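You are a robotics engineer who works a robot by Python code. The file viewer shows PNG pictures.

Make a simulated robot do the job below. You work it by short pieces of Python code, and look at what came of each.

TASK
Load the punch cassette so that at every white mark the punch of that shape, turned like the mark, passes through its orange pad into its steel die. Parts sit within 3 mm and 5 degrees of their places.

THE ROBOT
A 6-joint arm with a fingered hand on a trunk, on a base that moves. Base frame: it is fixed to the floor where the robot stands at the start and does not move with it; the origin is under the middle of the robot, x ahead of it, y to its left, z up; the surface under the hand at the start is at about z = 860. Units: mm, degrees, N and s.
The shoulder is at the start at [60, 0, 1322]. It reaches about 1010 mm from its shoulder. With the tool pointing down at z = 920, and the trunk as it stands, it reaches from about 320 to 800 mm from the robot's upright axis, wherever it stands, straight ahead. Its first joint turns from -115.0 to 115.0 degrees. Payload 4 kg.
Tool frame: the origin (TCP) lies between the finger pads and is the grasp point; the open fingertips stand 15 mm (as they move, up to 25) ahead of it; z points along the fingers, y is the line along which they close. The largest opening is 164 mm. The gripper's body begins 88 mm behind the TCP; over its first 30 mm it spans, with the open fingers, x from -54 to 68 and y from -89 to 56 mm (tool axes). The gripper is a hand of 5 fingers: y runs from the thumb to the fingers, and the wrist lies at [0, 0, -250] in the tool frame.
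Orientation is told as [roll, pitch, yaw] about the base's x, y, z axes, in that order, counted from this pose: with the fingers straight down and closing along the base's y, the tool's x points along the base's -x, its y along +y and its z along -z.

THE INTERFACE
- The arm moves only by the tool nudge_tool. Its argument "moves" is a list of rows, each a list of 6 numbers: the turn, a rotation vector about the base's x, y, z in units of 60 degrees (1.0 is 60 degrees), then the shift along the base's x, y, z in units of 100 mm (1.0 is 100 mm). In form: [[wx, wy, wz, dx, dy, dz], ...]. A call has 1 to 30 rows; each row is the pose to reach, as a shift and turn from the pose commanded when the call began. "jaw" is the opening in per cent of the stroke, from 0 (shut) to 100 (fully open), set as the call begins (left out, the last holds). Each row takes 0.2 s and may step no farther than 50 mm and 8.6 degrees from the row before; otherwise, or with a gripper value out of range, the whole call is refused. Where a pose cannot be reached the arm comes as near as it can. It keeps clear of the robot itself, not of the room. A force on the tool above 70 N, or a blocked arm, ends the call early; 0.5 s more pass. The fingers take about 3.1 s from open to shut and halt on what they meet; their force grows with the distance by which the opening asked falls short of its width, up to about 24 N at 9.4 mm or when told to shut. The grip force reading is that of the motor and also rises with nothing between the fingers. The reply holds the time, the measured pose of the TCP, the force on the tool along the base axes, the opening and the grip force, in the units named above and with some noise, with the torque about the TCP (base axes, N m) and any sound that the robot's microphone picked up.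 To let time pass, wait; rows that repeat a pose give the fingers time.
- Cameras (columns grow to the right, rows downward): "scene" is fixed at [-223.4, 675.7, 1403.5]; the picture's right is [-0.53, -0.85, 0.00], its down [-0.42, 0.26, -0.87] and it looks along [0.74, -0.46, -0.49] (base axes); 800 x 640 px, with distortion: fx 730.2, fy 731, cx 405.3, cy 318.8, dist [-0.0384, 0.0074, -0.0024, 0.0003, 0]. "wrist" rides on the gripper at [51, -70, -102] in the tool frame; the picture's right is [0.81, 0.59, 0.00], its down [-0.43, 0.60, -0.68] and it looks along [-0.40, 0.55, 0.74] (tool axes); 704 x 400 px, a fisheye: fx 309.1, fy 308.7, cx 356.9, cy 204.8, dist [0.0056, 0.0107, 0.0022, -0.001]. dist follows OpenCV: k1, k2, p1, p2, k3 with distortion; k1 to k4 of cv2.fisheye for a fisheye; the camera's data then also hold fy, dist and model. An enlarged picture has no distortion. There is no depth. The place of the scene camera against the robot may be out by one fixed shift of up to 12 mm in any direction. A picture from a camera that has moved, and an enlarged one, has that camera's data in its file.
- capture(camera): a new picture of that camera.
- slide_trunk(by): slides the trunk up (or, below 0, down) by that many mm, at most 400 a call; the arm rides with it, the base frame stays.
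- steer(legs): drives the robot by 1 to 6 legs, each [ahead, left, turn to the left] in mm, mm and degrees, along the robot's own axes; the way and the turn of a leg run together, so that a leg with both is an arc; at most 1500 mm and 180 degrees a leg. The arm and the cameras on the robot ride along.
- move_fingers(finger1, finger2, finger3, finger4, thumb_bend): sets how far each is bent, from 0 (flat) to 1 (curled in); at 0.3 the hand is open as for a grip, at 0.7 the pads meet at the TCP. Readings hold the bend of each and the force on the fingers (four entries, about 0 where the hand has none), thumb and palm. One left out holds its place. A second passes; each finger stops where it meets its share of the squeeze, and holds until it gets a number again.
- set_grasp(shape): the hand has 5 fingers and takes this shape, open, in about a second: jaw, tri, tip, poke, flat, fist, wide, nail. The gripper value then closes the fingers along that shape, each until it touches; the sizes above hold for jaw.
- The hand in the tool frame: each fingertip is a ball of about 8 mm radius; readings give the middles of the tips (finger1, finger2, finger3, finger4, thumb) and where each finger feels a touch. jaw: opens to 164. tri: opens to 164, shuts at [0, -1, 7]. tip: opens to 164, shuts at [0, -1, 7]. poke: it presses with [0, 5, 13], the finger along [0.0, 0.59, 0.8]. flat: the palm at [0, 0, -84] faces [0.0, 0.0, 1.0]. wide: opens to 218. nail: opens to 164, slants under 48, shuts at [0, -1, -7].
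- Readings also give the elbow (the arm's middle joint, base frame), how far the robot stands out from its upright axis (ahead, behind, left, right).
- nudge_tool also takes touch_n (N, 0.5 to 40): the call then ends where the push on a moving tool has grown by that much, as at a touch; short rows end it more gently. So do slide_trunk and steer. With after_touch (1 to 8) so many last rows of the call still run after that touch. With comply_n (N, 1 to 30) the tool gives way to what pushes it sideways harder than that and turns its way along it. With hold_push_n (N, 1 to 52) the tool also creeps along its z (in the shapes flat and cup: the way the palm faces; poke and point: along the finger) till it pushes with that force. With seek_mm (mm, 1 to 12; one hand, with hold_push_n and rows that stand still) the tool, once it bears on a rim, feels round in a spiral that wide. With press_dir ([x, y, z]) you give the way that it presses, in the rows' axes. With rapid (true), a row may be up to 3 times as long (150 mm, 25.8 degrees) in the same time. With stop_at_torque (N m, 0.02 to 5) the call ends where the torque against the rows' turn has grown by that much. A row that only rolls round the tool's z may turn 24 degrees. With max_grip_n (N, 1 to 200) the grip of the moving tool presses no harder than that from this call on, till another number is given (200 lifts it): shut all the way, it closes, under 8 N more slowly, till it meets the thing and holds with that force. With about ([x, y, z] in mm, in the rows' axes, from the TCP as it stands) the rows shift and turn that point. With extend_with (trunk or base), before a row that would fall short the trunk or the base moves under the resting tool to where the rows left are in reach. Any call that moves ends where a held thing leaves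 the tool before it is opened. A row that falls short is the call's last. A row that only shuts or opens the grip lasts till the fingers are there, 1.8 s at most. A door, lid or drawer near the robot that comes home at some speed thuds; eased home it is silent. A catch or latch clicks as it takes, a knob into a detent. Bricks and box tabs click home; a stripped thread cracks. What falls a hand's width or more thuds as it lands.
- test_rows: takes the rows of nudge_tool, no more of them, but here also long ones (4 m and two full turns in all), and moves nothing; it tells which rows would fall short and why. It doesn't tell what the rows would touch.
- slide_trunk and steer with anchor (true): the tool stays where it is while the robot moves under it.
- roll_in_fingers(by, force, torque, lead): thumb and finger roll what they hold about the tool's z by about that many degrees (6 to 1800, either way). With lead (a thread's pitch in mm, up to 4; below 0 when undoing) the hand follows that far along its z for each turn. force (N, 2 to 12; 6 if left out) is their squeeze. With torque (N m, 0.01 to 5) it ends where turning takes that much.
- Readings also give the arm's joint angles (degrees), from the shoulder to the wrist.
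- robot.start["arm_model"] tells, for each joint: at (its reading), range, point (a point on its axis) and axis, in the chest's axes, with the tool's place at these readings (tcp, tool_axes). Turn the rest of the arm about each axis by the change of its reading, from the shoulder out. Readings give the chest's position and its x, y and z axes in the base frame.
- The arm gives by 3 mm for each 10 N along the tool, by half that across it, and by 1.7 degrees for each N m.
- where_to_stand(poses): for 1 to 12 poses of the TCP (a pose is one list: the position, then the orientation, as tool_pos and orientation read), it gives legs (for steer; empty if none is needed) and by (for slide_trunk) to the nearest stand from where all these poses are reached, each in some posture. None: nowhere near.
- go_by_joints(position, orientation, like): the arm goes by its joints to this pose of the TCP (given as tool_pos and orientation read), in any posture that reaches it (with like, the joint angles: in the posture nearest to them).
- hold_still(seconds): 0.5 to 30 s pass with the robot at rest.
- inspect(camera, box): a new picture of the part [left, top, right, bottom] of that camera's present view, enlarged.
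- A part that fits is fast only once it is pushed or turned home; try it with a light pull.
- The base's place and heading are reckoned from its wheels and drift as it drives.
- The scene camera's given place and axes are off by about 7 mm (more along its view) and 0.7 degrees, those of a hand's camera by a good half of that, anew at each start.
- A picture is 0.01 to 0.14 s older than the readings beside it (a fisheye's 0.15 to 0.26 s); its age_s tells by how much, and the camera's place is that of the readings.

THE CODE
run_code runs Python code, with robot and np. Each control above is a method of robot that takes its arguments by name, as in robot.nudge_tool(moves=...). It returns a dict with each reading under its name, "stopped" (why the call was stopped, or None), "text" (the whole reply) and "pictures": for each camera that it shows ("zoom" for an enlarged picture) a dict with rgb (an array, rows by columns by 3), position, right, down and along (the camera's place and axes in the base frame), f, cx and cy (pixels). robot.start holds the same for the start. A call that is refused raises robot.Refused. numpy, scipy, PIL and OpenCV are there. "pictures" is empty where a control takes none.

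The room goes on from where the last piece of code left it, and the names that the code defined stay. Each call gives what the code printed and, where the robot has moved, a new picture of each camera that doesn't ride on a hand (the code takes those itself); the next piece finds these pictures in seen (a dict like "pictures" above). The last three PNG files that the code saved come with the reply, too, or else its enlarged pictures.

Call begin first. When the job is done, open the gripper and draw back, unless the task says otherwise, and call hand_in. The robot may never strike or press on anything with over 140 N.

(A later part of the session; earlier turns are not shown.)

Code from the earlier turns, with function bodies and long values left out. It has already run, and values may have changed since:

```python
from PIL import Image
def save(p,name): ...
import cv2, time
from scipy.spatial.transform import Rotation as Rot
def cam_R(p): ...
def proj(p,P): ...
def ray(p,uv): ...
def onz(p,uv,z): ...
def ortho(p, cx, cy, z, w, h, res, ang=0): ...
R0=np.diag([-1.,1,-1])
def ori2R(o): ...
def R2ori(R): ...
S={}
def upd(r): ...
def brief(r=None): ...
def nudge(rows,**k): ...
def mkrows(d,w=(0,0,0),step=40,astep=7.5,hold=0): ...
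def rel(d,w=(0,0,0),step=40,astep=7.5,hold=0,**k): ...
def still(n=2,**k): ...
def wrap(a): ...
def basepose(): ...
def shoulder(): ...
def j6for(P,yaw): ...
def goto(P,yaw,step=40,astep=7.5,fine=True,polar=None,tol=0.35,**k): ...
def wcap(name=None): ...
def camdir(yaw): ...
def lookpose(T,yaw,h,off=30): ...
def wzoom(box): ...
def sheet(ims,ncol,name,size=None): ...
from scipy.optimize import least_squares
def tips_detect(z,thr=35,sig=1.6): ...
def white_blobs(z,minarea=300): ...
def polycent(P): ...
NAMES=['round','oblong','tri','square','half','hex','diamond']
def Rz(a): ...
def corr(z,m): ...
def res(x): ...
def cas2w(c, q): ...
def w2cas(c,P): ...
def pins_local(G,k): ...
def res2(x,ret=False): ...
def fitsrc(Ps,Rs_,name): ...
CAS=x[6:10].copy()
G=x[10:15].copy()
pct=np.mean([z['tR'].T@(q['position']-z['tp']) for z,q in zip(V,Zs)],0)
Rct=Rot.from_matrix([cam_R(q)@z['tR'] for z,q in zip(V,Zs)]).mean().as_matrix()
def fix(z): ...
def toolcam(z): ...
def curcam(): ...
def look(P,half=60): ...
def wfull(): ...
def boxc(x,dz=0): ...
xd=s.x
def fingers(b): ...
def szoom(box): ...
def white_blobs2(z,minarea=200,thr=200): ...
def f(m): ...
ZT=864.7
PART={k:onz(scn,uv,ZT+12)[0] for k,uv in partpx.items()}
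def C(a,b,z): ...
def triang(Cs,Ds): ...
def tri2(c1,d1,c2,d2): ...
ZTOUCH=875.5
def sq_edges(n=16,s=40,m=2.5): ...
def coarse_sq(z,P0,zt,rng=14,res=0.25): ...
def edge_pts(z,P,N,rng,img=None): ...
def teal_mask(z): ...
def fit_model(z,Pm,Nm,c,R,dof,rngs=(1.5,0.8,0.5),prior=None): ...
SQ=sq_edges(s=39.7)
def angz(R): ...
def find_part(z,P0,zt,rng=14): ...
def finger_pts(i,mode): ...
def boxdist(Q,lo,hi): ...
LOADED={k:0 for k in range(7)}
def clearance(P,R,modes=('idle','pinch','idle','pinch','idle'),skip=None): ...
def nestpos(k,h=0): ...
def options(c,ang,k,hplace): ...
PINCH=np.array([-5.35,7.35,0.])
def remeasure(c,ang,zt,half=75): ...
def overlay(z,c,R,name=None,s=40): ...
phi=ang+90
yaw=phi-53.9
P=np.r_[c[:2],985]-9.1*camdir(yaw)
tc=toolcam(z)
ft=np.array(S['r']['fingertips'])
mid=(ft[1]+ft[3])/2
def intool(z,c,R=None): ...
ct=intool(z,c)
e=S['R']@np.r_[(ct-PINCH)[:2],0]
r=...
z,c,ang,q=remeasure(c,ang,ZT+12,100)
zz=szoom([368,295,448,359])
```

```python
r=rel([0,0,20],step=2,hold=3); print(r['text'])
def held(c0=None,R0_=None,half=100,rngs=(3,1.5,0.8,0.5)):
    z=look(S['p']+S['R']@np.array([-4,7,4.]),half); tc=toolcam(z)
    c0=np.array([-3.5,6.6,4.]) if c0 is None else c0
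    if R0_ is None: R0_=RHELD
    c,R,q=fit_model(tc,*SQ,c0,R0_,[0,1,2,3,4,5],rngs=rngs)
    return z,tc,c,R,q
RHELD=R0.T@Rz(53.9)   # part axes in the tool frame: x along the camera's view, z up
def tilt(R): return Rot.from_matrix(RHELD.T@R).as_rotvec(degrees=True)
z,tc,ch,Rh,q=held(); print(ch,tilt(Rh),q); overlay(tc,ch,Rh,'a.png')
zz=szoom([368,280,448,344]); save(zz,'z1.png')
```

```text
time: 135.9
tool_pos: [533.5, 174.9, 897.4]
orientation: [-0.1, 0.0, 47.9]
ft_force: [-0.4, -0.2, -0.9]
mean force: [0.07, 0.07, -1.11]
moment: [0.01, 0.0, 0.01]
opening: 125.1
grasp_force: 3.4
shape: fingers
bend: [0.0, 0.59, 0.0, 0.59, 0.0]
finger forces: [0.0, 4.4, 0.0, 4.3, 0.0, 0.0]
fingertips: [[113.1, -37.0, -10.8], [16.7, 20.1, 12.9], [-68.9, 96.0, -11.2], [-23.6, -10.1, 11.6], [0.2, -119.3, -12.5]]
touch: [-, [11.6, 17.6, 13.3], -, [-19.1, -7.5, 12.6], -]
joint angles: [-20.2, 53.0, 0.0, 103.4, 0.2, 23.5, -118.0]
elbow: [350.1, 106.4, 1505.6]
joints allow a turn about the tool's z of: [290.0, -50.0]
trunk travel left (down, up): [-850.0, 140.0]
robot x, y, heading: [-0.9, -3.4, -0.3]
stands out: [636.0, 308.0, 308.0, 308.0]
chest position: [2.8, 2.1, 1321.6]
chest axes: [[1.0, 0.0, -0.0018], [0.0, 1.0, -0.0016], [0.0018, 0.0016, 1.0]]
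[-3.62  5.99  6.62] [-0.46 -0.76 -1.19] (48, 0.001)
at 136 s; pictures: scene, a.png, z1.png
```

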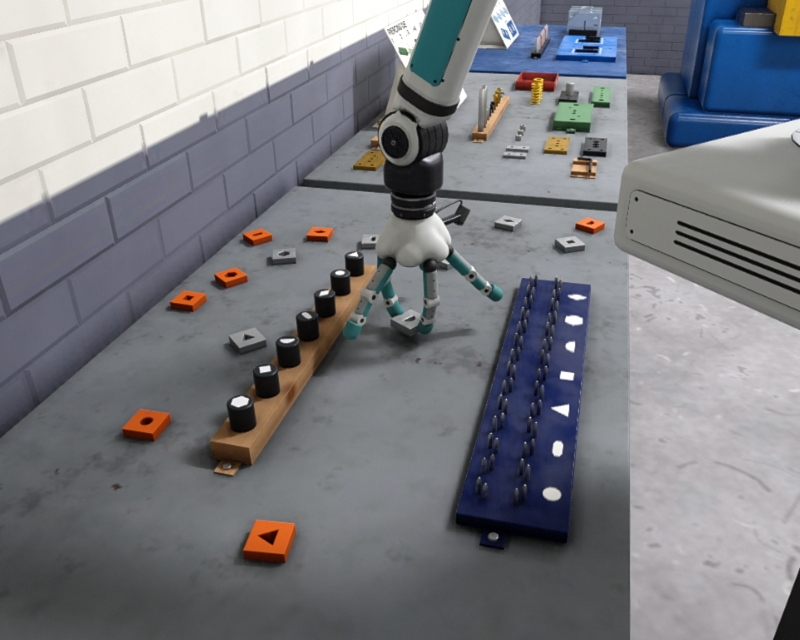

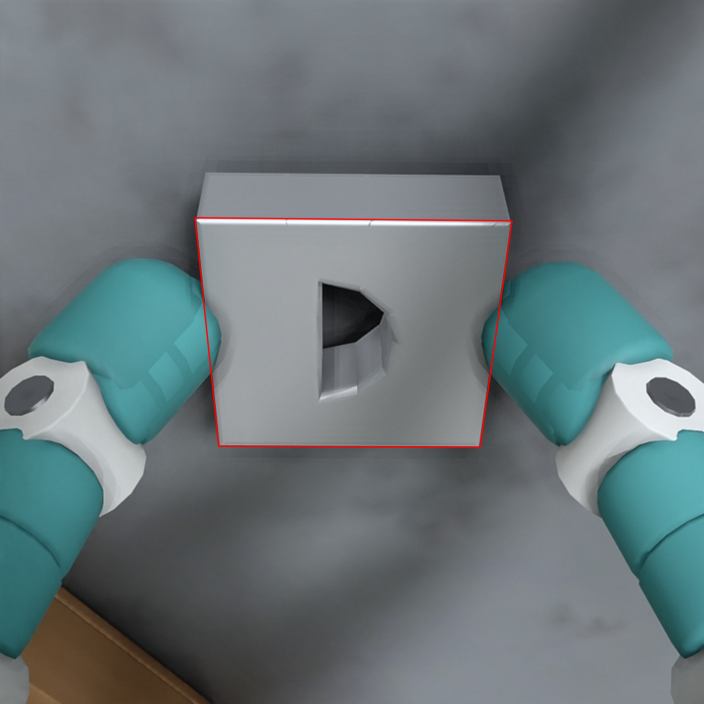

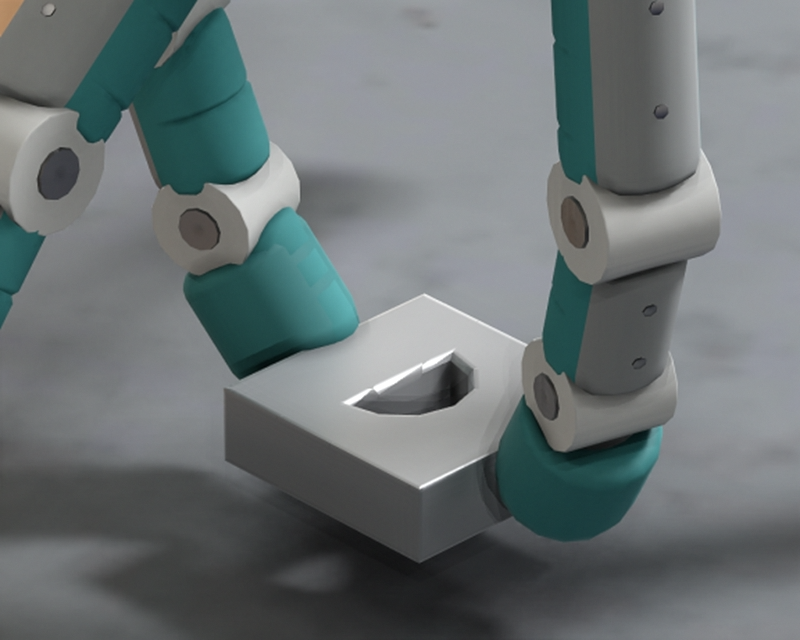

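```python
rel([0,0,95],step=15)
def cas_fit(zs,C0,ks,vote=6,verbose=False,tries=(1.2,0.7)):
    """zs: corrected zooms from one pose. returns cassette (x,y,z,ang) in the frame of those pictures"""
    C0=np.array(C0,float)
    det=[]
    for z in zs:
        t=tips_detect(z,22,sig=max(1.3,z['f']/520)); tm=teal_mask(z)
        t=t[~tm[t[:,1].astype(int),t[:,0].astype(int)]]
        det.append(t)
    PL=np.vstack([pins_local(G,k) for k in ks])
    Q=np.vstack([np.c_[w2cas(C0,onz(z,t[:,:2],C0[2]+G[4]))[:,:2],np.minimum(t[:,2],25)] for z,t in zip(zs,det)])
    d=(Q[:,None,:2]-PL[None,:,:2]).reshape(-1,2); w=np.repeat(Q[:,2],len(PL)); pid=np.tile(np.arange(len(PL)),len(Q))
    ok=np.abs(d).max(1)<vote; d=d[ok]; w=w[ok]; pid=pid[ok]
    sc_=[]
    for e in d:
        k_=w*np.exp(-0.5*((d-e)**2).sum(1)/0.5**2); m=np.zeros(len(PL)); np.maximum.at(m,pid,k_); sc_.append(m.sum())
    sh=d[np.argmax(sc_)]
    Cc=C0.copy(); Cc[:3]=cas2w(C0,[sh[0],sh[1],0])
    pm=PL.mean(0)
    for gate in tries:
        M=[]
        for zi,(z,t) in enumerate(zip(zs,det)):
            q=w2cas(Cc,onz(z,t[:,:2],Cc[2]+G[4]))[:,:2]
            for P in PL:
                dd=np.linalg.norm(q-P[:2],axis=1); cnd=np.nonzero(dd<gate)[0]
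                if len(cnd): M.append((zi,P,t[cnd[np.argmax(t[cnd,2])],:2]))
        def f(x):
            out=[]
            for zi,P,uv in M: out+=list(w2cas(x,onz(zs[zi],uv,x[2]+G[4]))[0,:2]-P[:2])
            return np.r_[out,(x[2]-C0[2])*0.1]
        s=least_squares(f,Cc,loss='soft_l1',f_scale=0.15); Cc=s.x
    info=(len(M),float(np.median(np.abs(s.fun)).round(3)))
    return Cc,info,M
def drawpins(z,Cc,ks,im=None,M=None):
    im=np.asarray(z['rgb']).astype(np.uint8).copy() if im is None else im
    for k in ks:
        for u in proj(z,cas2w(Cc,pins_local(G,k))):
            if np.abs(u).max()<5000: cv2.circle(im,tuple(np.round(u*16).astype(int)),7*16,(0,255,0),1,cv2.LINE_AA,4)
    return im
k=4; yaw=CAS[3]-53.9
N=nestpos(k); P=np.r_[N[:2],985]-ori2R([0,0,yaw])@np.r_[ch[:2],0]
goto(P,yaw,step=25,astep=6,fine=False)
# die top in camera world = TCP z - ch z ; want die bottom 8 mm over the pin tips
P[2]=CAS[2]+G[4]+8+12+ch[2]; goto(P,yaw,step=15); brief()
z,tc,ch,Rh,q=held(ch,Rh); print(ch,tilt(Rh),q)
zw=fix(wzoom([177,0,537,360]))
Cc,info,M=cas_fit([zw,z],CAS,[3,4,5]); print(Cc,info)
Image.fromarray(drawpins(zw,Cc,[3,4,5])).save('a.png'); Image.fromarray(drawpins(z,Cc,[3,4,5],overlay(tc,ch,Rh))).save('b.png')
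```

```text
t 146.1 pos [392.4, 73.6, 925.9] ori [0.0, -0.3, -102.0] F [0.6, 0.7, -1.7] M [0.02, 0.0, 0.02] open 125.1 gf 3.9 ff [0.0, 4.4, 0.0, 4.2, 0.0, 0.0]
[-3.7   6.1   6.93] [-0.31  1.01 -1.31] (48, 0.0)
[409.68 -18.94 880.2  -48.05] (28, 0.094)
at 146 s; pictures: scene, a.png, b.png
```

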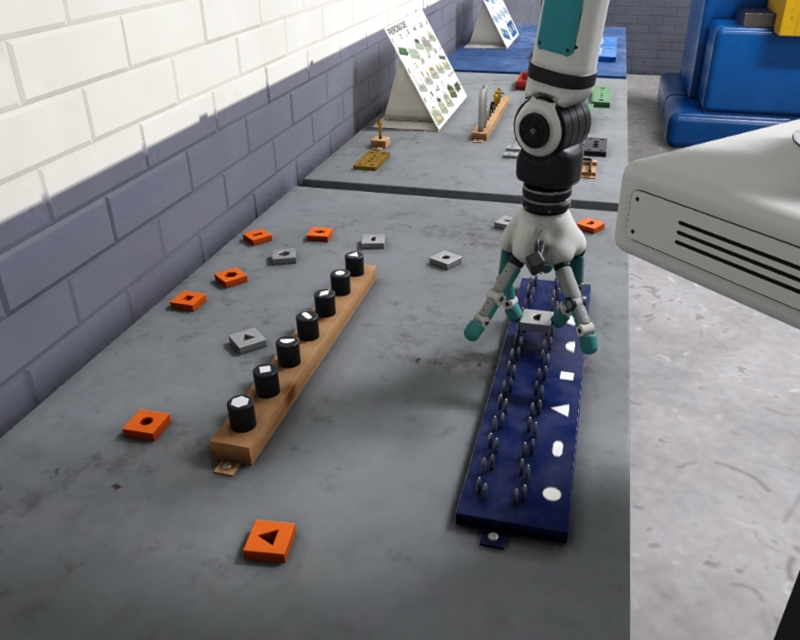

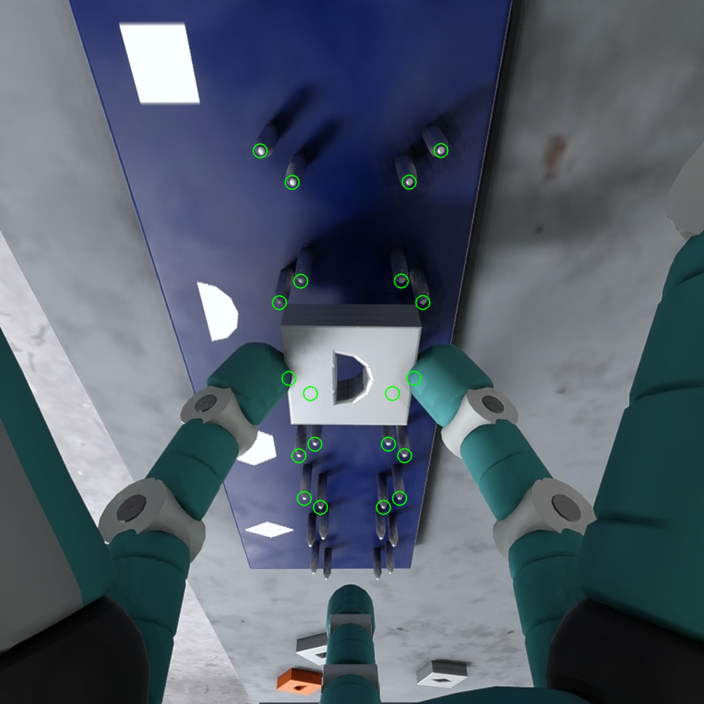

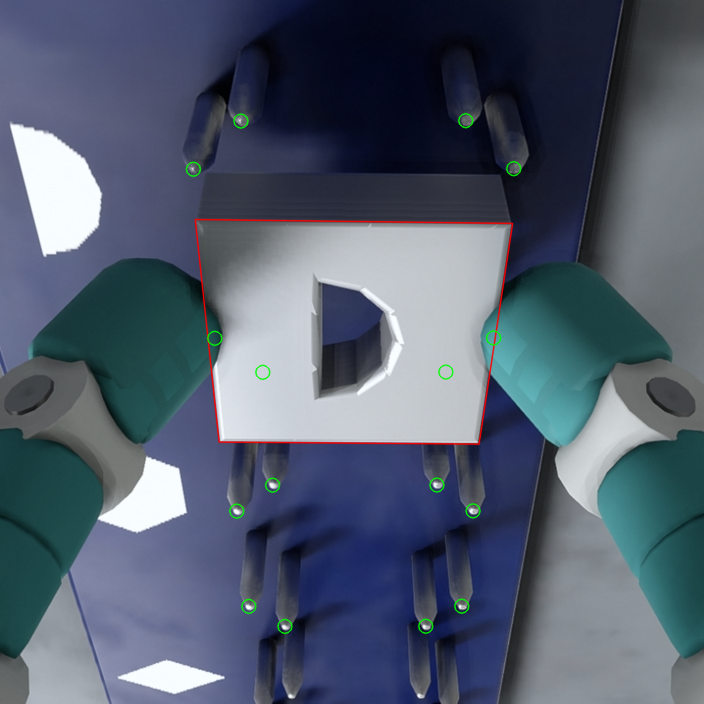

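```python
def toworld(z,ct,Rt):
    T=cam_R(z).T@Rct; return T@(ct-pct)+z['position'],T@Rt
def nest_err(z,ch,Rh,Cc,k):
    cw,Rw=toworld(z,ch,Rh); cb=cw-12*Rw[:,2]
    N=cas2w(Cc,[(k-5)*G[0],G[1],0]); da=(Cc[3]-angz(Rw)+45)%90-45
    return N-cb,da,cw
e,da,cw=nest_err(z,ch,Rh,Cc,k); print(e,da)
def correct(e,da,dz,cw,**kw):
    # turn by da about the part's centre, shift by e
    off=cw-S['p']; d=np.r_[e[:2],dz]+(off-Rz(da)@off)
    return rel(d,[0,0,da],**kw)
correct(e,da,-5,cw,step=5)
z,tc,ch,Rh,q=held(ch,Rh); zw=fix(wzoom([177,0,537,360])); Cc,info,M=cas_fit([zw,z],CAS,[3,4,5])
e,da,cw=nest_err(z,ch,Rh,Cc,k); print(ch,tilt(Rh),Cc,info,e,da)
zz=szoom([495,285,595,365]); save(zz,'z1.png')
```

```text
[ -0.07   0.65 -26.62] 1.2643089791512594
[-3.67  6.04  6.85] [-0.36  1.12 -1.31] [411.09 -17.93 878.83 -47.65] (26, 0.097) [  0.87   0.36 -23.39] 0.2991582739944647
at 147 s; pictures: scene, z1.png
```

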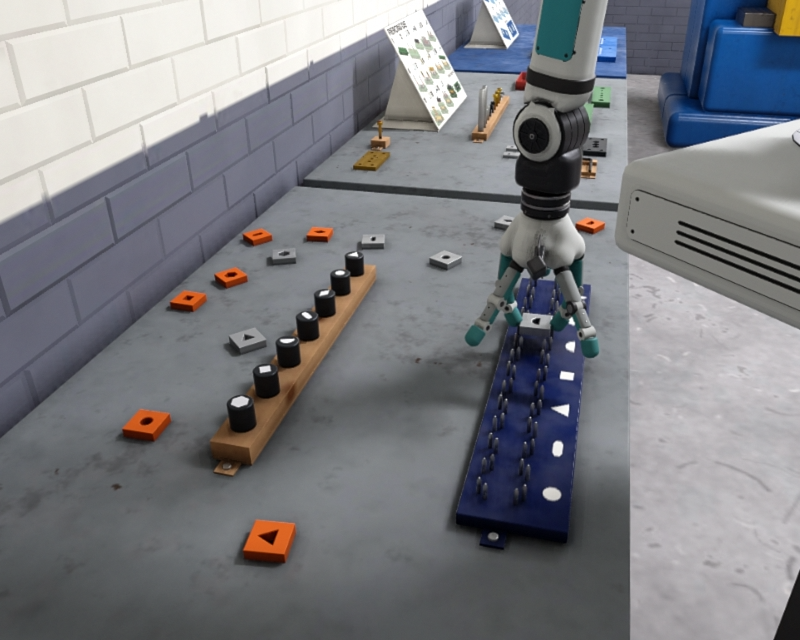

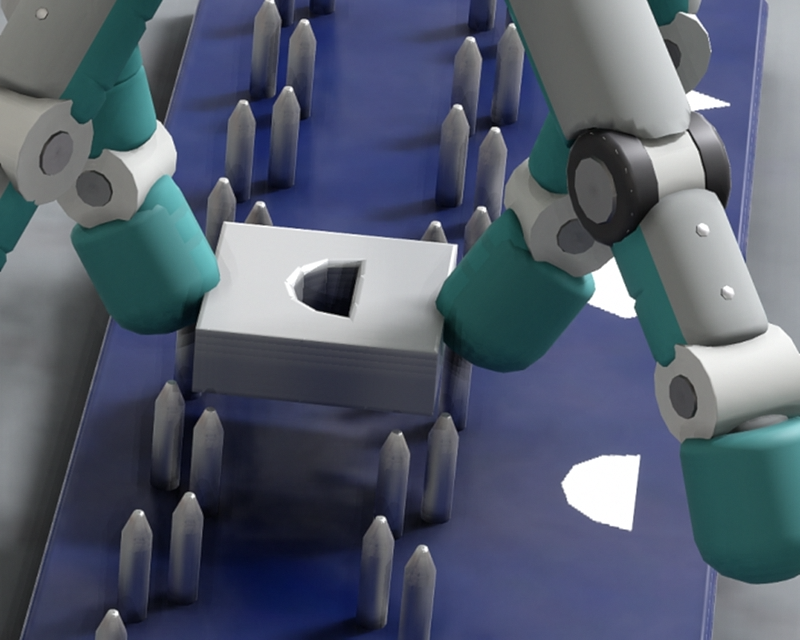

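```python
correct(e*0.8,da*0.5,-2,cw)
z0=S['p'][2]
r=rel([0,0,-12],step=1.5,touch_n=2.5,hold=2); brief(); print(z0-S['p'][2])
z,tc,ch,Rh,q=held(ch,Rh); zw=fix(wzoom([177,0,537,360])); Cc,info,M=cas_fit([zw,z],CAS,[3,4,5])
e,da,cw=nest_err(z,ch,Rh,Cc,k); print(ch,tilt(Rh),Cc,info,e,da)
Image.fromarray(drawpins(z,Cc,[3,4,5],overlay(tc,ch,Rh))).save('b.png')
zz=szoom([495,290,595,370]); save(zz,'z1.png')
```

```text
t 149.7 pos [393.5, 74.7, 905.8] ori [0.0, -0.3, -100.5] F [-0.2, -0.6, -1.4] M [0.01, 0.02, -0.03] open 125.1 gf 4.5 ff [0.0, 4.4, 0.0, 4.4, 0.1, 0.0]
12.5
[-3.27  5.42  6.75] [-0.32  0.52 -1.33] [410.75 -18.63 879.66 -47.96] (34, 0.069) [ 0.17 -0.22 -7.92] -0.02143719039142411
at 150 s; pictures: scene, b.png, z1.png
```

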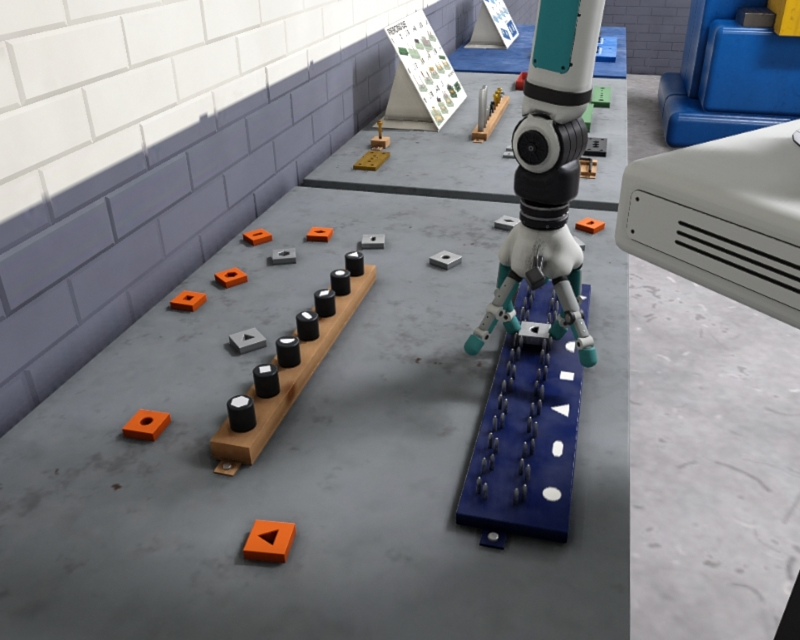

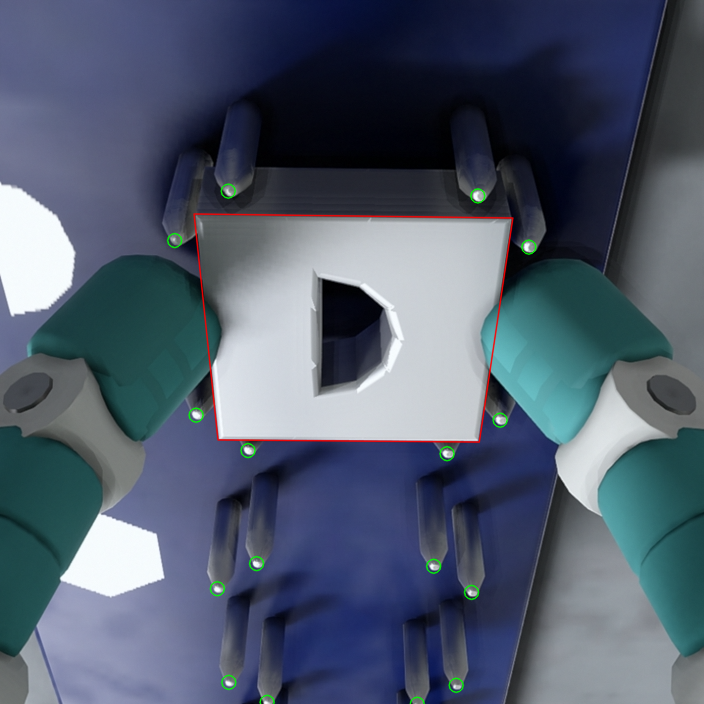

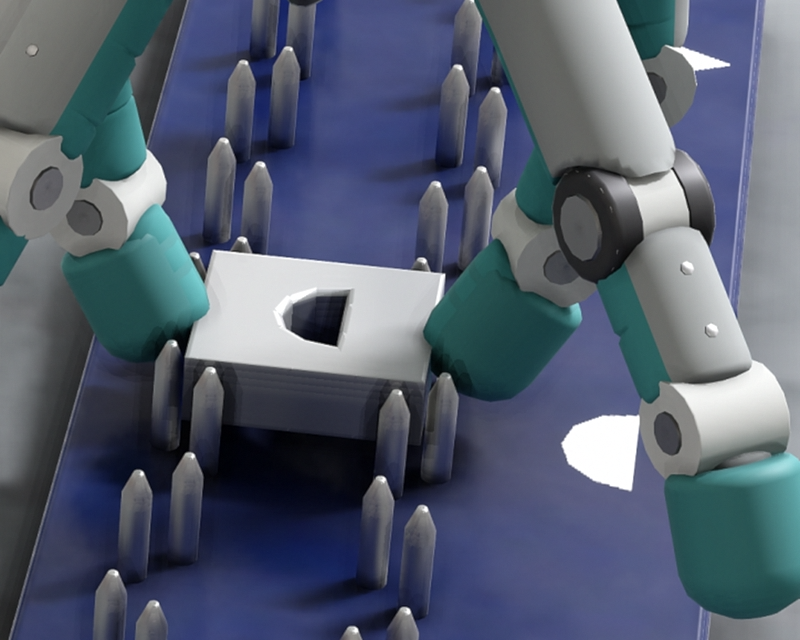

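```python
z0=S['p'][2]
r=rel([0,0,-11],step=1,touch_n=2.5,hold=2); brief(); print(z0-S['p'][2], r['fingertips'])
z,tc,ch,Rh,q=held(ch,Rh); zw=fix(wzoom([177,0,537,360])); Cc,info,M=cas_fit([zw,z],CAS,[3,4,5])
e,da,cw=nest_err(z,ch,Rh,Cc,k); print(ch,tilt(Rh),Cc,info,e,da)
if abs(e[2])<2:
    r=fingers([None,0.575,None,0.575,None]); brief(); print(r['fingertips'])
    z,tc,ch,Rh,q=held(ch,Rh); zw=fix(wzoom([177,0,537,360])); Cc,info,M=cas_fit([zw,z],CAS,[3,4,5])
    e,da,cw=nest_err(z,ch,Rh,Cc,k); print(ch,tilt(Rh),Cc,info,e,da)
    Image.fromarray(drawpins(z,Cc,[3,4,5],overlay(tc,ch,Rh))).save('b.png')
zz=szoom([495,295,595,375]); save(zz,'z1.png')
```

```text
STOPPED: stopped in row 11: the force on the tool changed by as much as was asked; the commanded pose now lies on the row's line, as far along as the tool got
t 152.4 pos [392.2, 73.5, 899.5] ori [0.0, -0.3, -100.6] F [-1.1, 0.0, -0.3] M [0.0, 0.0, 0.02] open 125.1 gf 4.9 ff [0.0, 4.6, 0.1, 5.3, 0.0, 0.0]
6.2999999999999545 [[113.1, -37.0, -10.8], [17.1, 20.3, 11.9], [-68.9, 96.0, -11.2], [-23.9, -10.9, 11.8], [0.2, -119.3, -12.5]]
[-3.4   5.18  6.24] [ 0.6   0.03 -1.36] [410.4  -19.58 880.75 -47.91] (28, 0.063) [-0.12 -0.44 -0.11] 0.044932757698688874
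t 153.6 pos [392.9, 75.5, 898.5] ori [0.0, -0.3, -100.5] F [-0.5, -0.5, 0.6] M [0.01, 0.01, -0.02] open 125.1 gf 0.1 ff [0.0, 0.0, 0.1, 0.0, 0.0, 0.0]
[[113.1, -37.0, -10.8], [22.3, 30.6, 8.9], [-68.9, 96.0, -11.2], [-36.1, -11.6, 9.3], [0.2, -119.3, -12.5]]
[-3.9   5.76  6.56] [ 0.64  0.01 -1.36] [410.93 -18.94 880.04 -47.89] (32, 0.064) [-0.14 -0.45 -0.1 ] 0.019023078639087032
at 154 s; pictures: scene, b.png, z1.png
```

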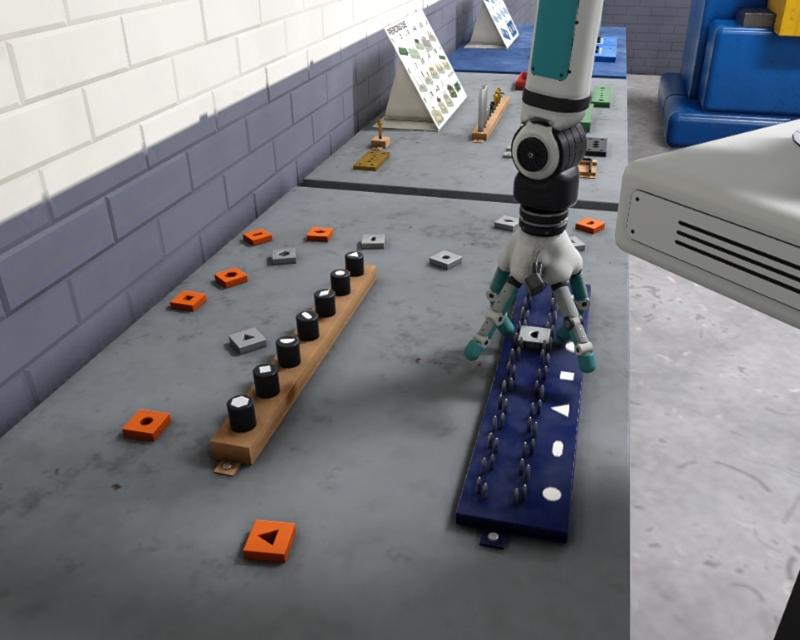

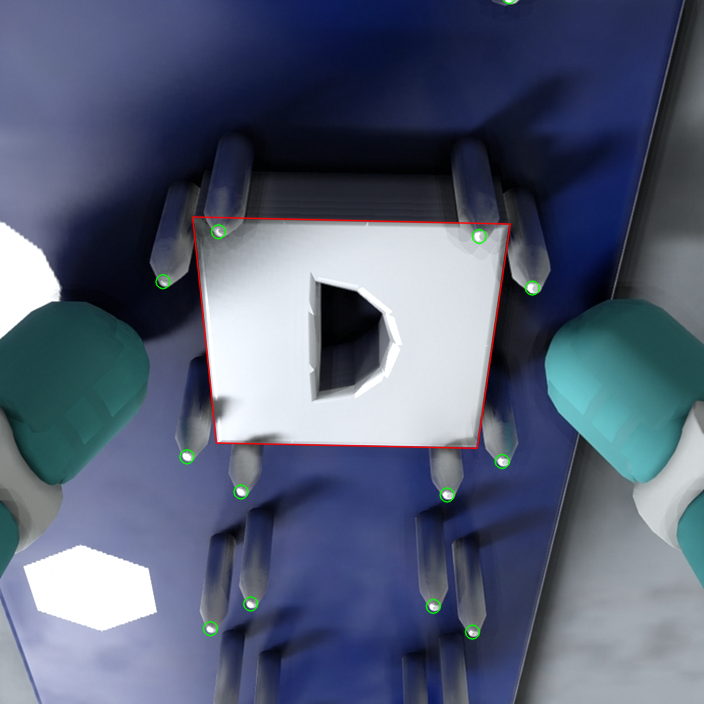

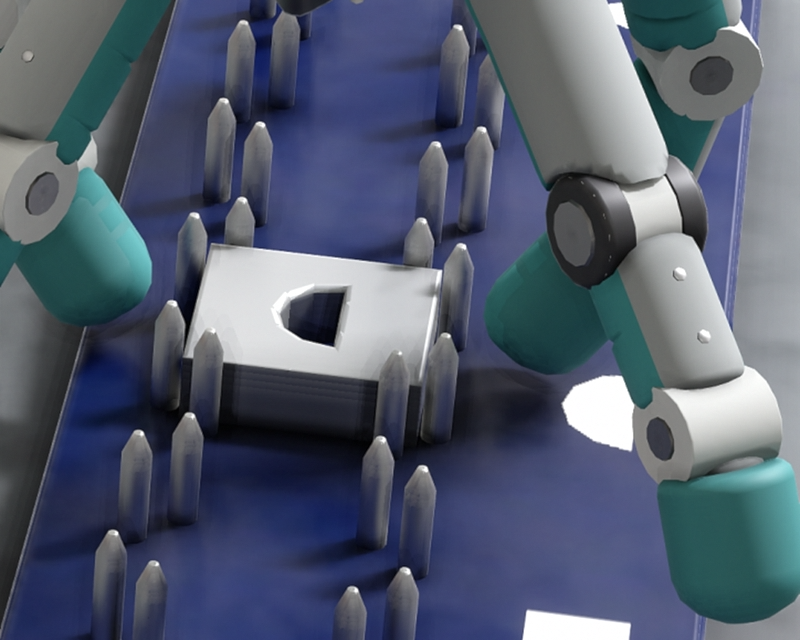

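```python
rel([0,0,30],step=6); LOADED[4]=1
rel([0,0,60],step=20)
ZSAFE=990
def up(zs=ZSAFE):
    if S['p'][2]<zs-3: rel([0,0,zs-S['p'][2]],step=20)
PANG={}
def survey(name,phi,h=215,off=28,rng=14):
    T=PART[name].copy(); T[2]=ZT+12; yaw=phi-53.9
    up(); goto(lookpose(T,yaw,h,off),yaw,fine=False); upd(robot.hold_still(seconds=0.5))
    z=look(T,62); c,a,q=find_part(z,T,ZT+12,rng); PART[name]=c; PANG[name]=a
    print(name,c,round(a,1),q,w2cas(CAS,c))
    o=ortho(z,c[0],c[1],c[2],60,60,0.15,a); cv2.putText(o,f'{name} up={a:.1f}',(5,20),cv2.FONT_HERSHEY_SIMPLEX,0.7,(255,255,0),2)
    return o
ims=[survey('die_round',0),survey('die_diamond',-15),survey('die_square',-20),survey('pad_half',-25)]
sheet(ims,4,'s.png')
```

```text
die_round [699.21   0.54 876.7 ] 15.2 (64, 0.005) [177.36 226.97  -3.45]
die_diamond [ 768.5  -196.69  876.7 ] 23.5 (64, 0.0) [370.28 146.45  -3.45]
die_square [ 628.03 -223.25  876.7 ] 72.8 (64, 0.057) [296.01  24.3   -3.45]
pad_half [ 670.39 -317.31  876.7 ] 12.5 (64, 0.007) [394.24  -7.18  -3.45]
at 165 s; pictures: scene, s.png
```

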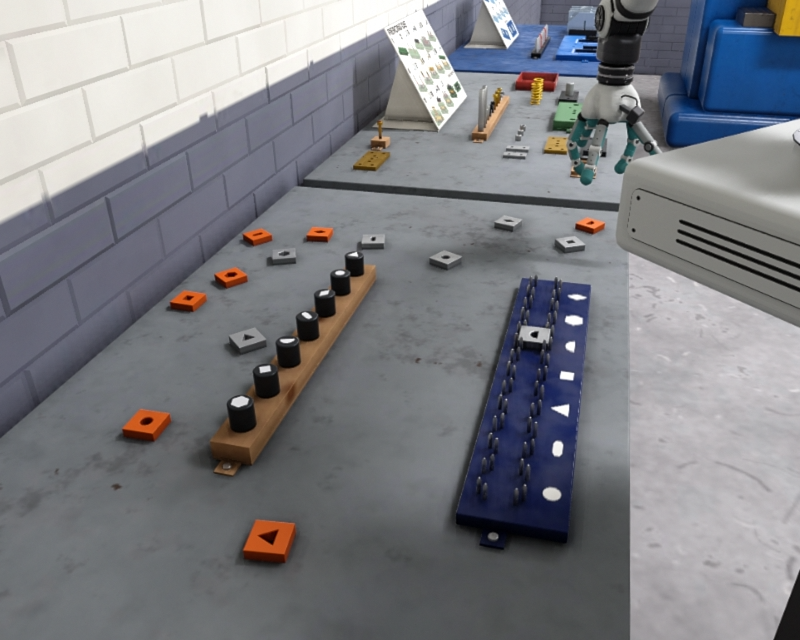

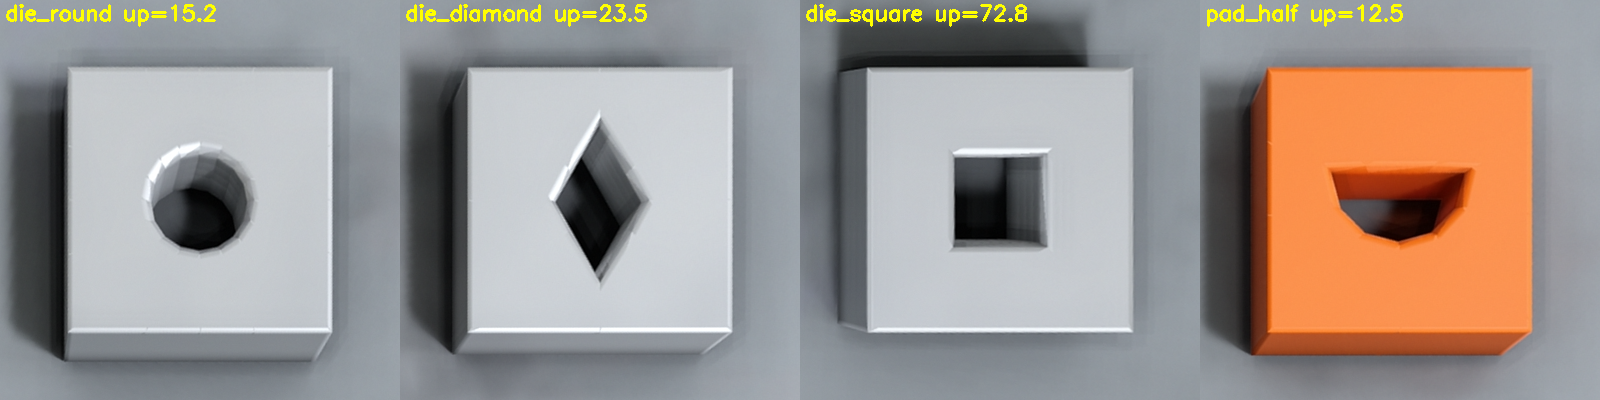

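```python
KEY={'die_round':15.2,'die_diamond':23.5,'die_square':72.8,'pad_half':192.5}
SYM={'round':90,'oblong':180,'tri':360,'square':90,'half':360,'hex':180,'diamond':180}
def plan(name,modes=('idle','pinch','idle','pinch','idle')):
    kind,shape=name.split('_'); k=NAMES.index(shape); c=PART[name]; out=[]
    for j in range(4):
        phi=wrap(KEY[name]+90*j); yaw=phi-53.9; P=np.r_[c[:2],ZTOUCH+1.5]-9.1*camdir(yaw)
        cl=clearance(P,ori2R([0,0,yaw]),modes); j6=j6for(P,yaw)
        for m in range(360//SYM[shape]):
            phi2=wrap(CAS[3]+90+90*j+m*SYM[shape]); y2=phi2-53.9
            P2=np.r_[nestpos(k)[:2],ZTOUCH+21+(12 if kind=='pad' else 0)]-9.1*camdir(y2)
            cl2=clearance(P2,ori2R([0,0,y2])); j62=j6for(P2,y2)
            out.append((round(phi,1),round(phi2,1),round(j6),round(j62),min(cl.values()),min(cl2.values()),min(cl,key=cl.get)))
    print(name,'reach',np.linalg.norm(c[:2]-shoulder()).round(),np.linalg.norm(nestpos(k)[:2]-shoulder()).round())
    for o in out:
        if o[4]>-5 and abs(o[2])<168 and abs(o[3])<168: print('  ',o)
    return out
H={}
def part_in_tool(c,ang,half,free_z=True):
    z=look(c,half)
    c,R,q=fit_model(z,*SQ,c,Rz(ang),[0,1,2,5] if free_z else [0,1,5],rngs=(3,1.5,0.8,0.5))
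    return z,c,angz(R),q
def pick(name,phi,zt=None,show=True):
    zt=ZT+12 if zt is None else zt
    c=PART[name].copy(); c[2]=zt; ang=phi; yaw=phi-53.9
    up(); fingers([0,0.565,0,0.565,0])
    P=np.r_[c[:2],ZSAFE]-9.1*camdir(yaw); goto(P,yaw,fine=False)
    z=look(c,70); c,a,q=find_part(z,c,zt,10); ang=phi+((a-phi+45)%90-45); yaw=ang-53.9
    assert abs(ang-phi)<6 and q[0]>40,(c,a,q)
    P=np.r_[c[:2],zt+26]-9.1*camdir(yaw); r=goto(P,yaw,step=20,fine=False)
    assert not r['stopped']
    z,c,ang,q=part_in_tool(c,ang,80); ct=intool(z,c); print('pre',ct,round(ang,1),q)
    assert abs(ct[2]-26)<6 and np.linalg.norm(ct[:2]-PINCH[:2])<6
    e=S['R']@np.r_[(ct-PINCH)[:2],0]; w=np.degrees(Rot.from_matrix(ori2R([0,0,ang-53.9])@S['R'].T).as_rotvec())
    rel([e[0],e[1],-(ct[2]-14)],w,step=8)
    r=rel([0,0,-12.5],step=3,touch_n=3)
    z,c,ang,q=part_in_tool(c,ang,100); ct=intool(z,c); print('at',ct,round(ang,1),q)
    if np.linalg.norm(ct[:2]-PINCH[:2])>1.3 or abs(ct[2]-1.3)>1.0:
        e=S['R']@np.r_[(ct-PINCH)[:2],0]; rel([e[0],e[1],-(ct[2]-1.3)],step=2,touch_n=3)
        z,c,ang,q=part_in_tool(c,ang,100); ct=intool(z,c); print('at2',ct,round(ang,1),q)
    for b in(0.59,0.61,0.64,0.68): r=fingers([None,b,None,b,None])
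    brief()
    r=rel([0,0,20],step=2,hold=2); brief()
    z,tc,ch,Rh,q=held(np.array([-3.7,6.1,6.7]),RHELD); print('held',ch,tilt(Rh),q)
    H.update(ch=ch,Rh=Rh,name=name); im=overlay(tc,ch,Rh,'a.png')
    assert min(r['finger forces'][1],r['finger forces'][3])>2
def measure(k,ks):
    z,tc,ch,Rh,q=held(H['ch'],H['Rh']); H.update(ch=ch,Rh=Rh)
    zw=fix(wzoom([177,0,537,360])); Cc,info,M=cas_fit([zw,z],CAS,ks)
    e,da,cw=nest_err(z,ch,Rh,Cc,k); print('  held',ch,tilt(Rh),q,'cas',Cc,info,'err',e,round(da,2))
    H.update(z=z,tc=tc,zw=zw,Cc=Cc,ks=ks,info=info)
    return e,da,cw
def showH(name='b.png'):
    Image.fromarray(np.hstack([drawpins(H['zw'],H['Cc'],H['ks']),drawpins(H['z'],H['Cc'],H['ks'],overlay(H['tc'],H['ch'],H['Rh']))])).save(name)
def hover(phi2):
    kind,shape=H['name'].split('_'); k=NAMES.index(shape); ks=[j for j in range(7) if abs(j-k)<=(2 if k in(0,6) else 1)]
    yaw=phi2-53.9-tilt(H['Rh'])[2]; ch=H['ch']
    if S['p'][2]<ZSAFE-3: rel([0,0,ZSAFE-S['p'][2]],step=15)
    P=np.r_[nestpos(k)[:2],ZSAFE]-ori2R([0,0,yaw])@np.r_[ch[:2],0]
    r=goto(P,yaw,step=25,astep=6,fine=False); assert not r['stopped']
    P[2]=CAS[2]+G[4]+9+12+ch[2]; goto(P,yaw,step=15); brief()
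    H['k']=k; H['e']=measure(k,ks); showH()
def seat():
    k=H['k']; ks=H['ks']; base=12 if H['name'].startswith('pad') else 0
    e,da,cw=H['e']; assert np.linalg.norm(e[:2])<6 and abs(da)<4 and H['info'][0]>=8
    correct(e,da,e[2]+G[4]+3.5,cw,step=5)
    for it in range(3):
        e,da,cw=measure(k,ks)
        if np.linalg.norm(e[:2])<0.7 and abs(da)<0.8: break
        correct(e*0.8,da*0.7,0,cw)
    dz=e[2]+base-2.5
    r=rel([0,0,dz],step=1.2,touch_n=2.5,hold=2); brief()
    e,da,cw=measure(k,ks)
    ok=abs(e[2]+base)<1.2 and np.abs(tilt(H['Rh'])[:2]).max()<3.5
    if ok:
        fingers([None,0.58,None,0.58,None]); brief()
        e,da,cw=measure(k,ks); showH()
        rel([0,0,30],step=6); LOADED[k]+=1; print('SEATED',H['name'],e,da)
    else:
        showH(); print('NOT SEATED')
    return ok
for n in('die_round','die_square','die_diamond'): plan(n)
```

```text
die_round reach 638.0 321.0
   (15.2, np.float64(42.0), -51, -13, 65, 58, 'rack')
   (15.2, np.float64(132.0), -51, -105, 65, 35, 'rack')
   (15.2, np.float64(-138.0), -51, 165, 65, 58, 'rack')
   (15.2, np.float64(-48.0), -51, 78, 65, 12, 'rack')
   (105.2, np.float64(132.0), -142, -105, 40, 35, 'rack')
   (105.2, np.float64(-138.0), -142, 165, 40, 58, 'rack')
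   (105.2, np.float64(-48.0), -142, 78, 40, 12, 'rack')
   (105.2, np.float64(42.0), -142, -13, 40, 58, 'rack')
   (-164.8, np.float64(-138.0), 129, 165, 53, 58, 'rack')
   (-164.8, np.float64(-48.0), 129, 78, 53, 12, 'rack')
   (-164.8, np.float64(42.0), 129, -13, 53, 58, 'rack')
   (-164.8, np.float64(132.0), 129, -105, 53, 35, 'rack')
   (-74.8, np.float64(-48.0), 40, 78, 6, 12, 'rack')
   (-74.8, np.float64(42.0), 40, -13, 6, 58, 'rack')
   (-74.8, np.float64(132.0), 40, -105, 6, 35, 'rack')
   (-74.8, np.float64(-138.0), 40, 165, 6, 58, 'rack')
die_square reach 609.0 314.0
   (72.8, np.float64(42.0), -131, -55, 99, 58, 'pun')
   (72.8, np.float64(132.0), -131, -146, 99, 12, 'pun')
   (72.8, np.float64(-138.0), -131, 126, 99, 58, 'pun')
   (72.8, np.float64(-48.0), -131, 37, 99, 12, 'pun')
   (162.8, np.float64(132.0), 140, -146, 99, 12, 'pun')
   (162.8, np.float64(-138.0), 140, 126, 99, 58, 'pun')
   (162.8, np.float64(-48.0), 140, 37, 99, 12, 'pun')
   (162.8, np.float64(42.0), 140, -55, 99, 58, 'pun')
   (-107.2, np.float64(-138.0), 50, 126, 75, 58, 'pins')
   (-107.2, np.float64(-48.0), 50, 37, 75, 12, 'pins')
   (-107.2, np.float64(42.0), 50, -55, 75, 58, 'pins')
   (-107.2, np.float64(132.0), 50, -146, 75, 12, 'pins')
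   (-17.2, np.float64(-48.0), -40, 37, 61, 12, 'pins')
   (-17.2, np.float64(42.0), -40, -55, 61, 58, 'pins')
   (-17.2, np.float64(132.0), -40, -146, 61, 12, 'pins')
   (-17.2, np.float64(-138.0), -40, 126, 61, 58, 'pins')
die_diamond reach 734.0 439.0
   (23.5, np.float64(42.0), -76, -84, 99, 58, 'pun')
   (23.5, np.float64(-138.0), -76, 97, 99, 58, 'pun')
   (113.5, np.float64(-48.0), -166, 7, 99, 35, 'pun')
   (-156.5, np.float64(-138.0), 105, 97, 99, 58, 'pun')
   (-156.5, np.float64(42.0), 105, -84, 99, 58, 'pun')
   (-66.5, np.float64(-48.0), 15, 7, 99, 35, 'pun')
at 165 s; pictures: none, as the robot has not moved
```

```python
pick('die_round',15.2)
hover(-48)
```

```text
pre [-5.14  6.5  26.27] 15.1 (64, 0.062)
at [-4.6   8.56  2.87] 15.2 (64, 0.06)
at2 [-4.84  7.21  0.45] 15.1 (64, 0.062)
t 176.9 pos [691.4, -2.6, 880.9] ori [0.3, -0.3, -38.6] F [0.7, 0.3, 7.0] M [0.01, -0.03, -0.01] open 125.1 gf 7.4 ff [0.0, 8.0, 0.0, 6.7, 0.0, 0.0]
t 179.4 pos [689.7, -1.5, 897.3] ori [-0.1, -0.1, -38.9] F [-0.1, -1.2, -1.5] M [0.02, 0.04, 0.02] open 125.1 gf 4.0 ff [0.0, 4.0, 0.0, 4.1, 0.0, 0.0]
held [-3.35  6.06  7.2 ] [-0.01 -0.99 -0.23] (49, 0.02)
t 191.2 pos [194.0, 293.9, 925.1] ori [-0.2, 0.0, -101.5] F [-0.9, -1.2, -1.6] M [-0.03, 0.0, 0.0] open 125.1 gf 4.9 ff [0.1, 4.0, 0.0, 4.0, 0.0, 0.0]
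  held [-3.41  6.33  7.61] [-0.33  0.21  0.06] (50, 0.01) cas [406.7  -18.85 879.42 -48.06] (34, 0.084) err [ -3.24   0.67 -26.87] -0.5
at 191 s; pictures: scene, a.png, b.png
```

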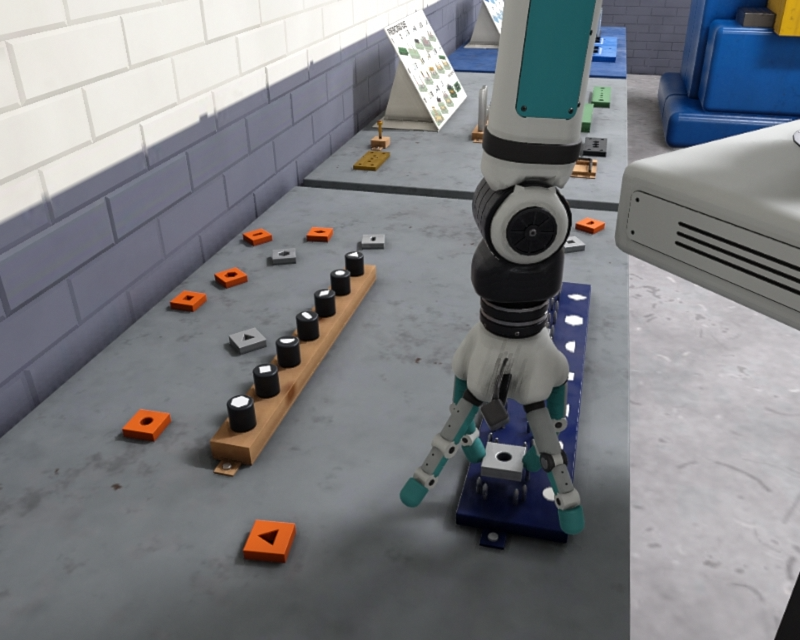

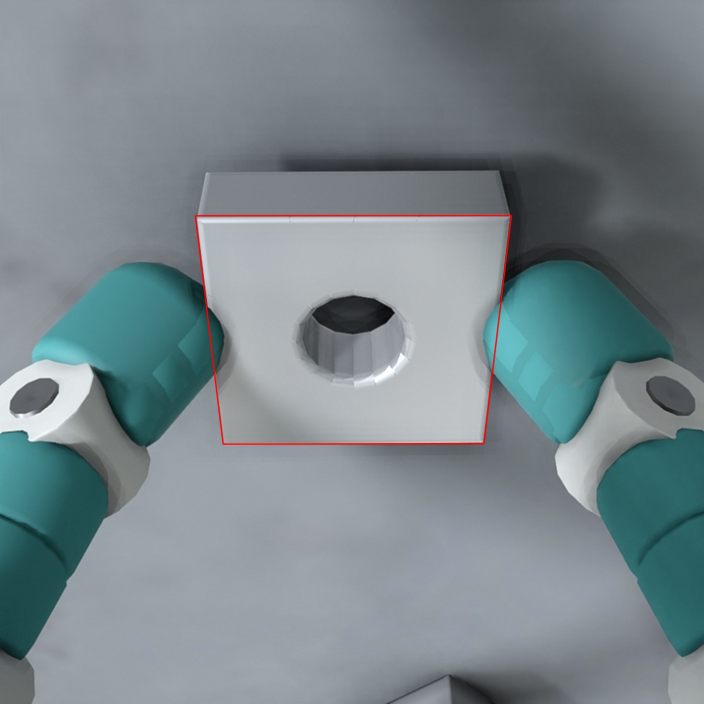

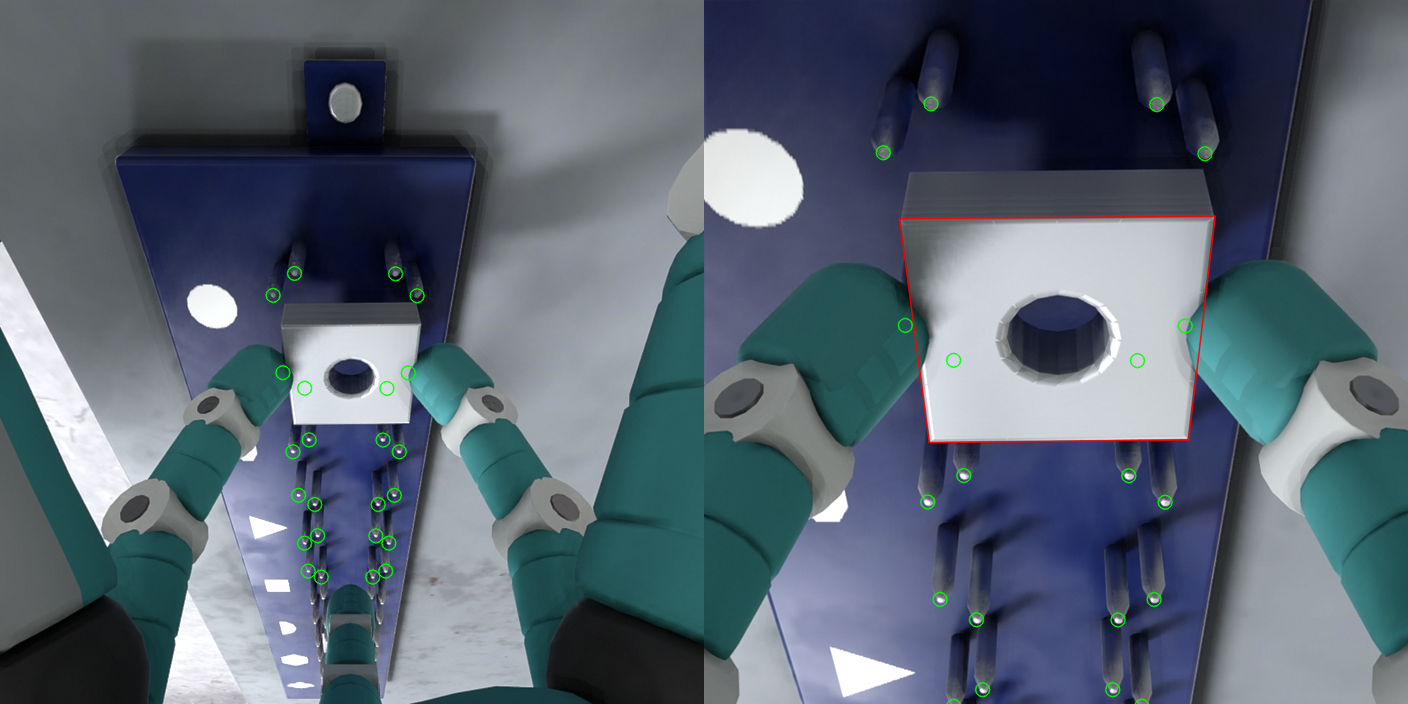

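```python
if seat():
    pick('die_square',-17.2); hover(-48)
```

```text
held [-3.4   6.34  7.62] [-0.38  0.52  0.07] (49, 0.009) cas [407.63 -19.89 880.29 -48.04] (30, 0.073) err [ -0.54  -1.35 -23.33] -0.04
  held [-3.38  6.29  7.57] [-0.38  0.41  0.05] (49, 0.014) cas [408.89 -20.53 881.34 -48.03] (26, 0.096) err [  1.67  -0.56 -22.06] 0.02
  held [-3.4   6.35  7.63] [-0.4   0.32  0.06] (50, 0.02) cas [410.6  -20.07 880.79 -48.  ] (31, 0.102) err [  0.32   0.42 -21.69] 0.0
STOPPED: stopped in row 22: the force on the tool changed by as much as was asked; the commanded pose now lies on the row's line, as far along as the tool got
t 198.1 pos [193.5, 292.3, 899.3] ori [-0.1, -0.1, -102.0] F [0.6, -0.2, 0.6] M [-0.04, 0.01, -0.04] open 125.1 gf 4.3 ff [0.1, 4.5, 0.0, 4.3, 0.0, 0.1]
  held [-3.22  5.94  6.88] [ 0.5  -0.13  0.5 ] (50, 0.039) cas [410.03 -19.89 879.92 -47.96] (32, 0.084) err [ 0.16 -0.31 -0.19] -0.37
t 199.3 pos [193.5, 292.4, 899.3] ori [-0.1, -0.1, -102.0] F [-0.2, 0.3, -0.9] M [0.03, -0.01, 0.01] open 125.1 gf 0.1 ff [0.1, 0.0, 0.1, 0.0, 0.0, 0.1]
  held [-3.4   6.27  7.15] [ 0.22 -0.28  0.17] (64, 0.02) cas [410.08 -19.95 879.89 -47.96] (36, 0.068) err [-0.02 -0.13  0.06] -0.06
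SEATED die_round [-0.02 -0.13  0.06] -0.05686596148101586
pre [-6.67  6.1  26.72] -17.1 (64, 0.097)
at [-3.3   7.36  1.48] -17.0 (64, 0.07)
at2 [-4.75  7.37  2.15] -17.1 (64, 0.068)
t 218.1 pos [618.9, -219.5, 880.5] ori [0.2, -0.4, -70.9] F [-1.7, 0.3, 5.9] M [-0.09, 0.04, 0.04] open 125.1 gf 7.0 ff [0.0, 5.8, 0.0, 8.2, 0.0, 0.0]
t 220.6 pos [618.7, -219.1, 897.9] ori [0.1, -0.2, -71.0] F [0.0, 1.0, -1.2] M [-0.02, 0.01, 0.01] open 125.1 gf 4.4 ff [0.0, 4.0, 0.0, 4.0, 0.0, 0.0]
held [-8.36  6.32  9.58] [ 0.7  -2.53  2.28] (50, 0.008)
t 231.1 pos [345.7, 133.5, 930.1] ori [-0.1, -0.1, -104.1] F [0.0, -0.5, -1.2] M [0.03, 0.0, 0.0] open 125.1 gf 4.1 ff [0.0, 4.0, 0.1, 4.0, 0.0, 0.0]
  held [-7.75  5.84  8.64] [1.27 0.75 2.98] (49, 0.007) cas [409.6  -18.81 880.91 -48.01] (27, 0.081) err [ -1.7   -0.27 -28.19] -0.81
at 231 s; pictures: scene, a.png, b.png
```

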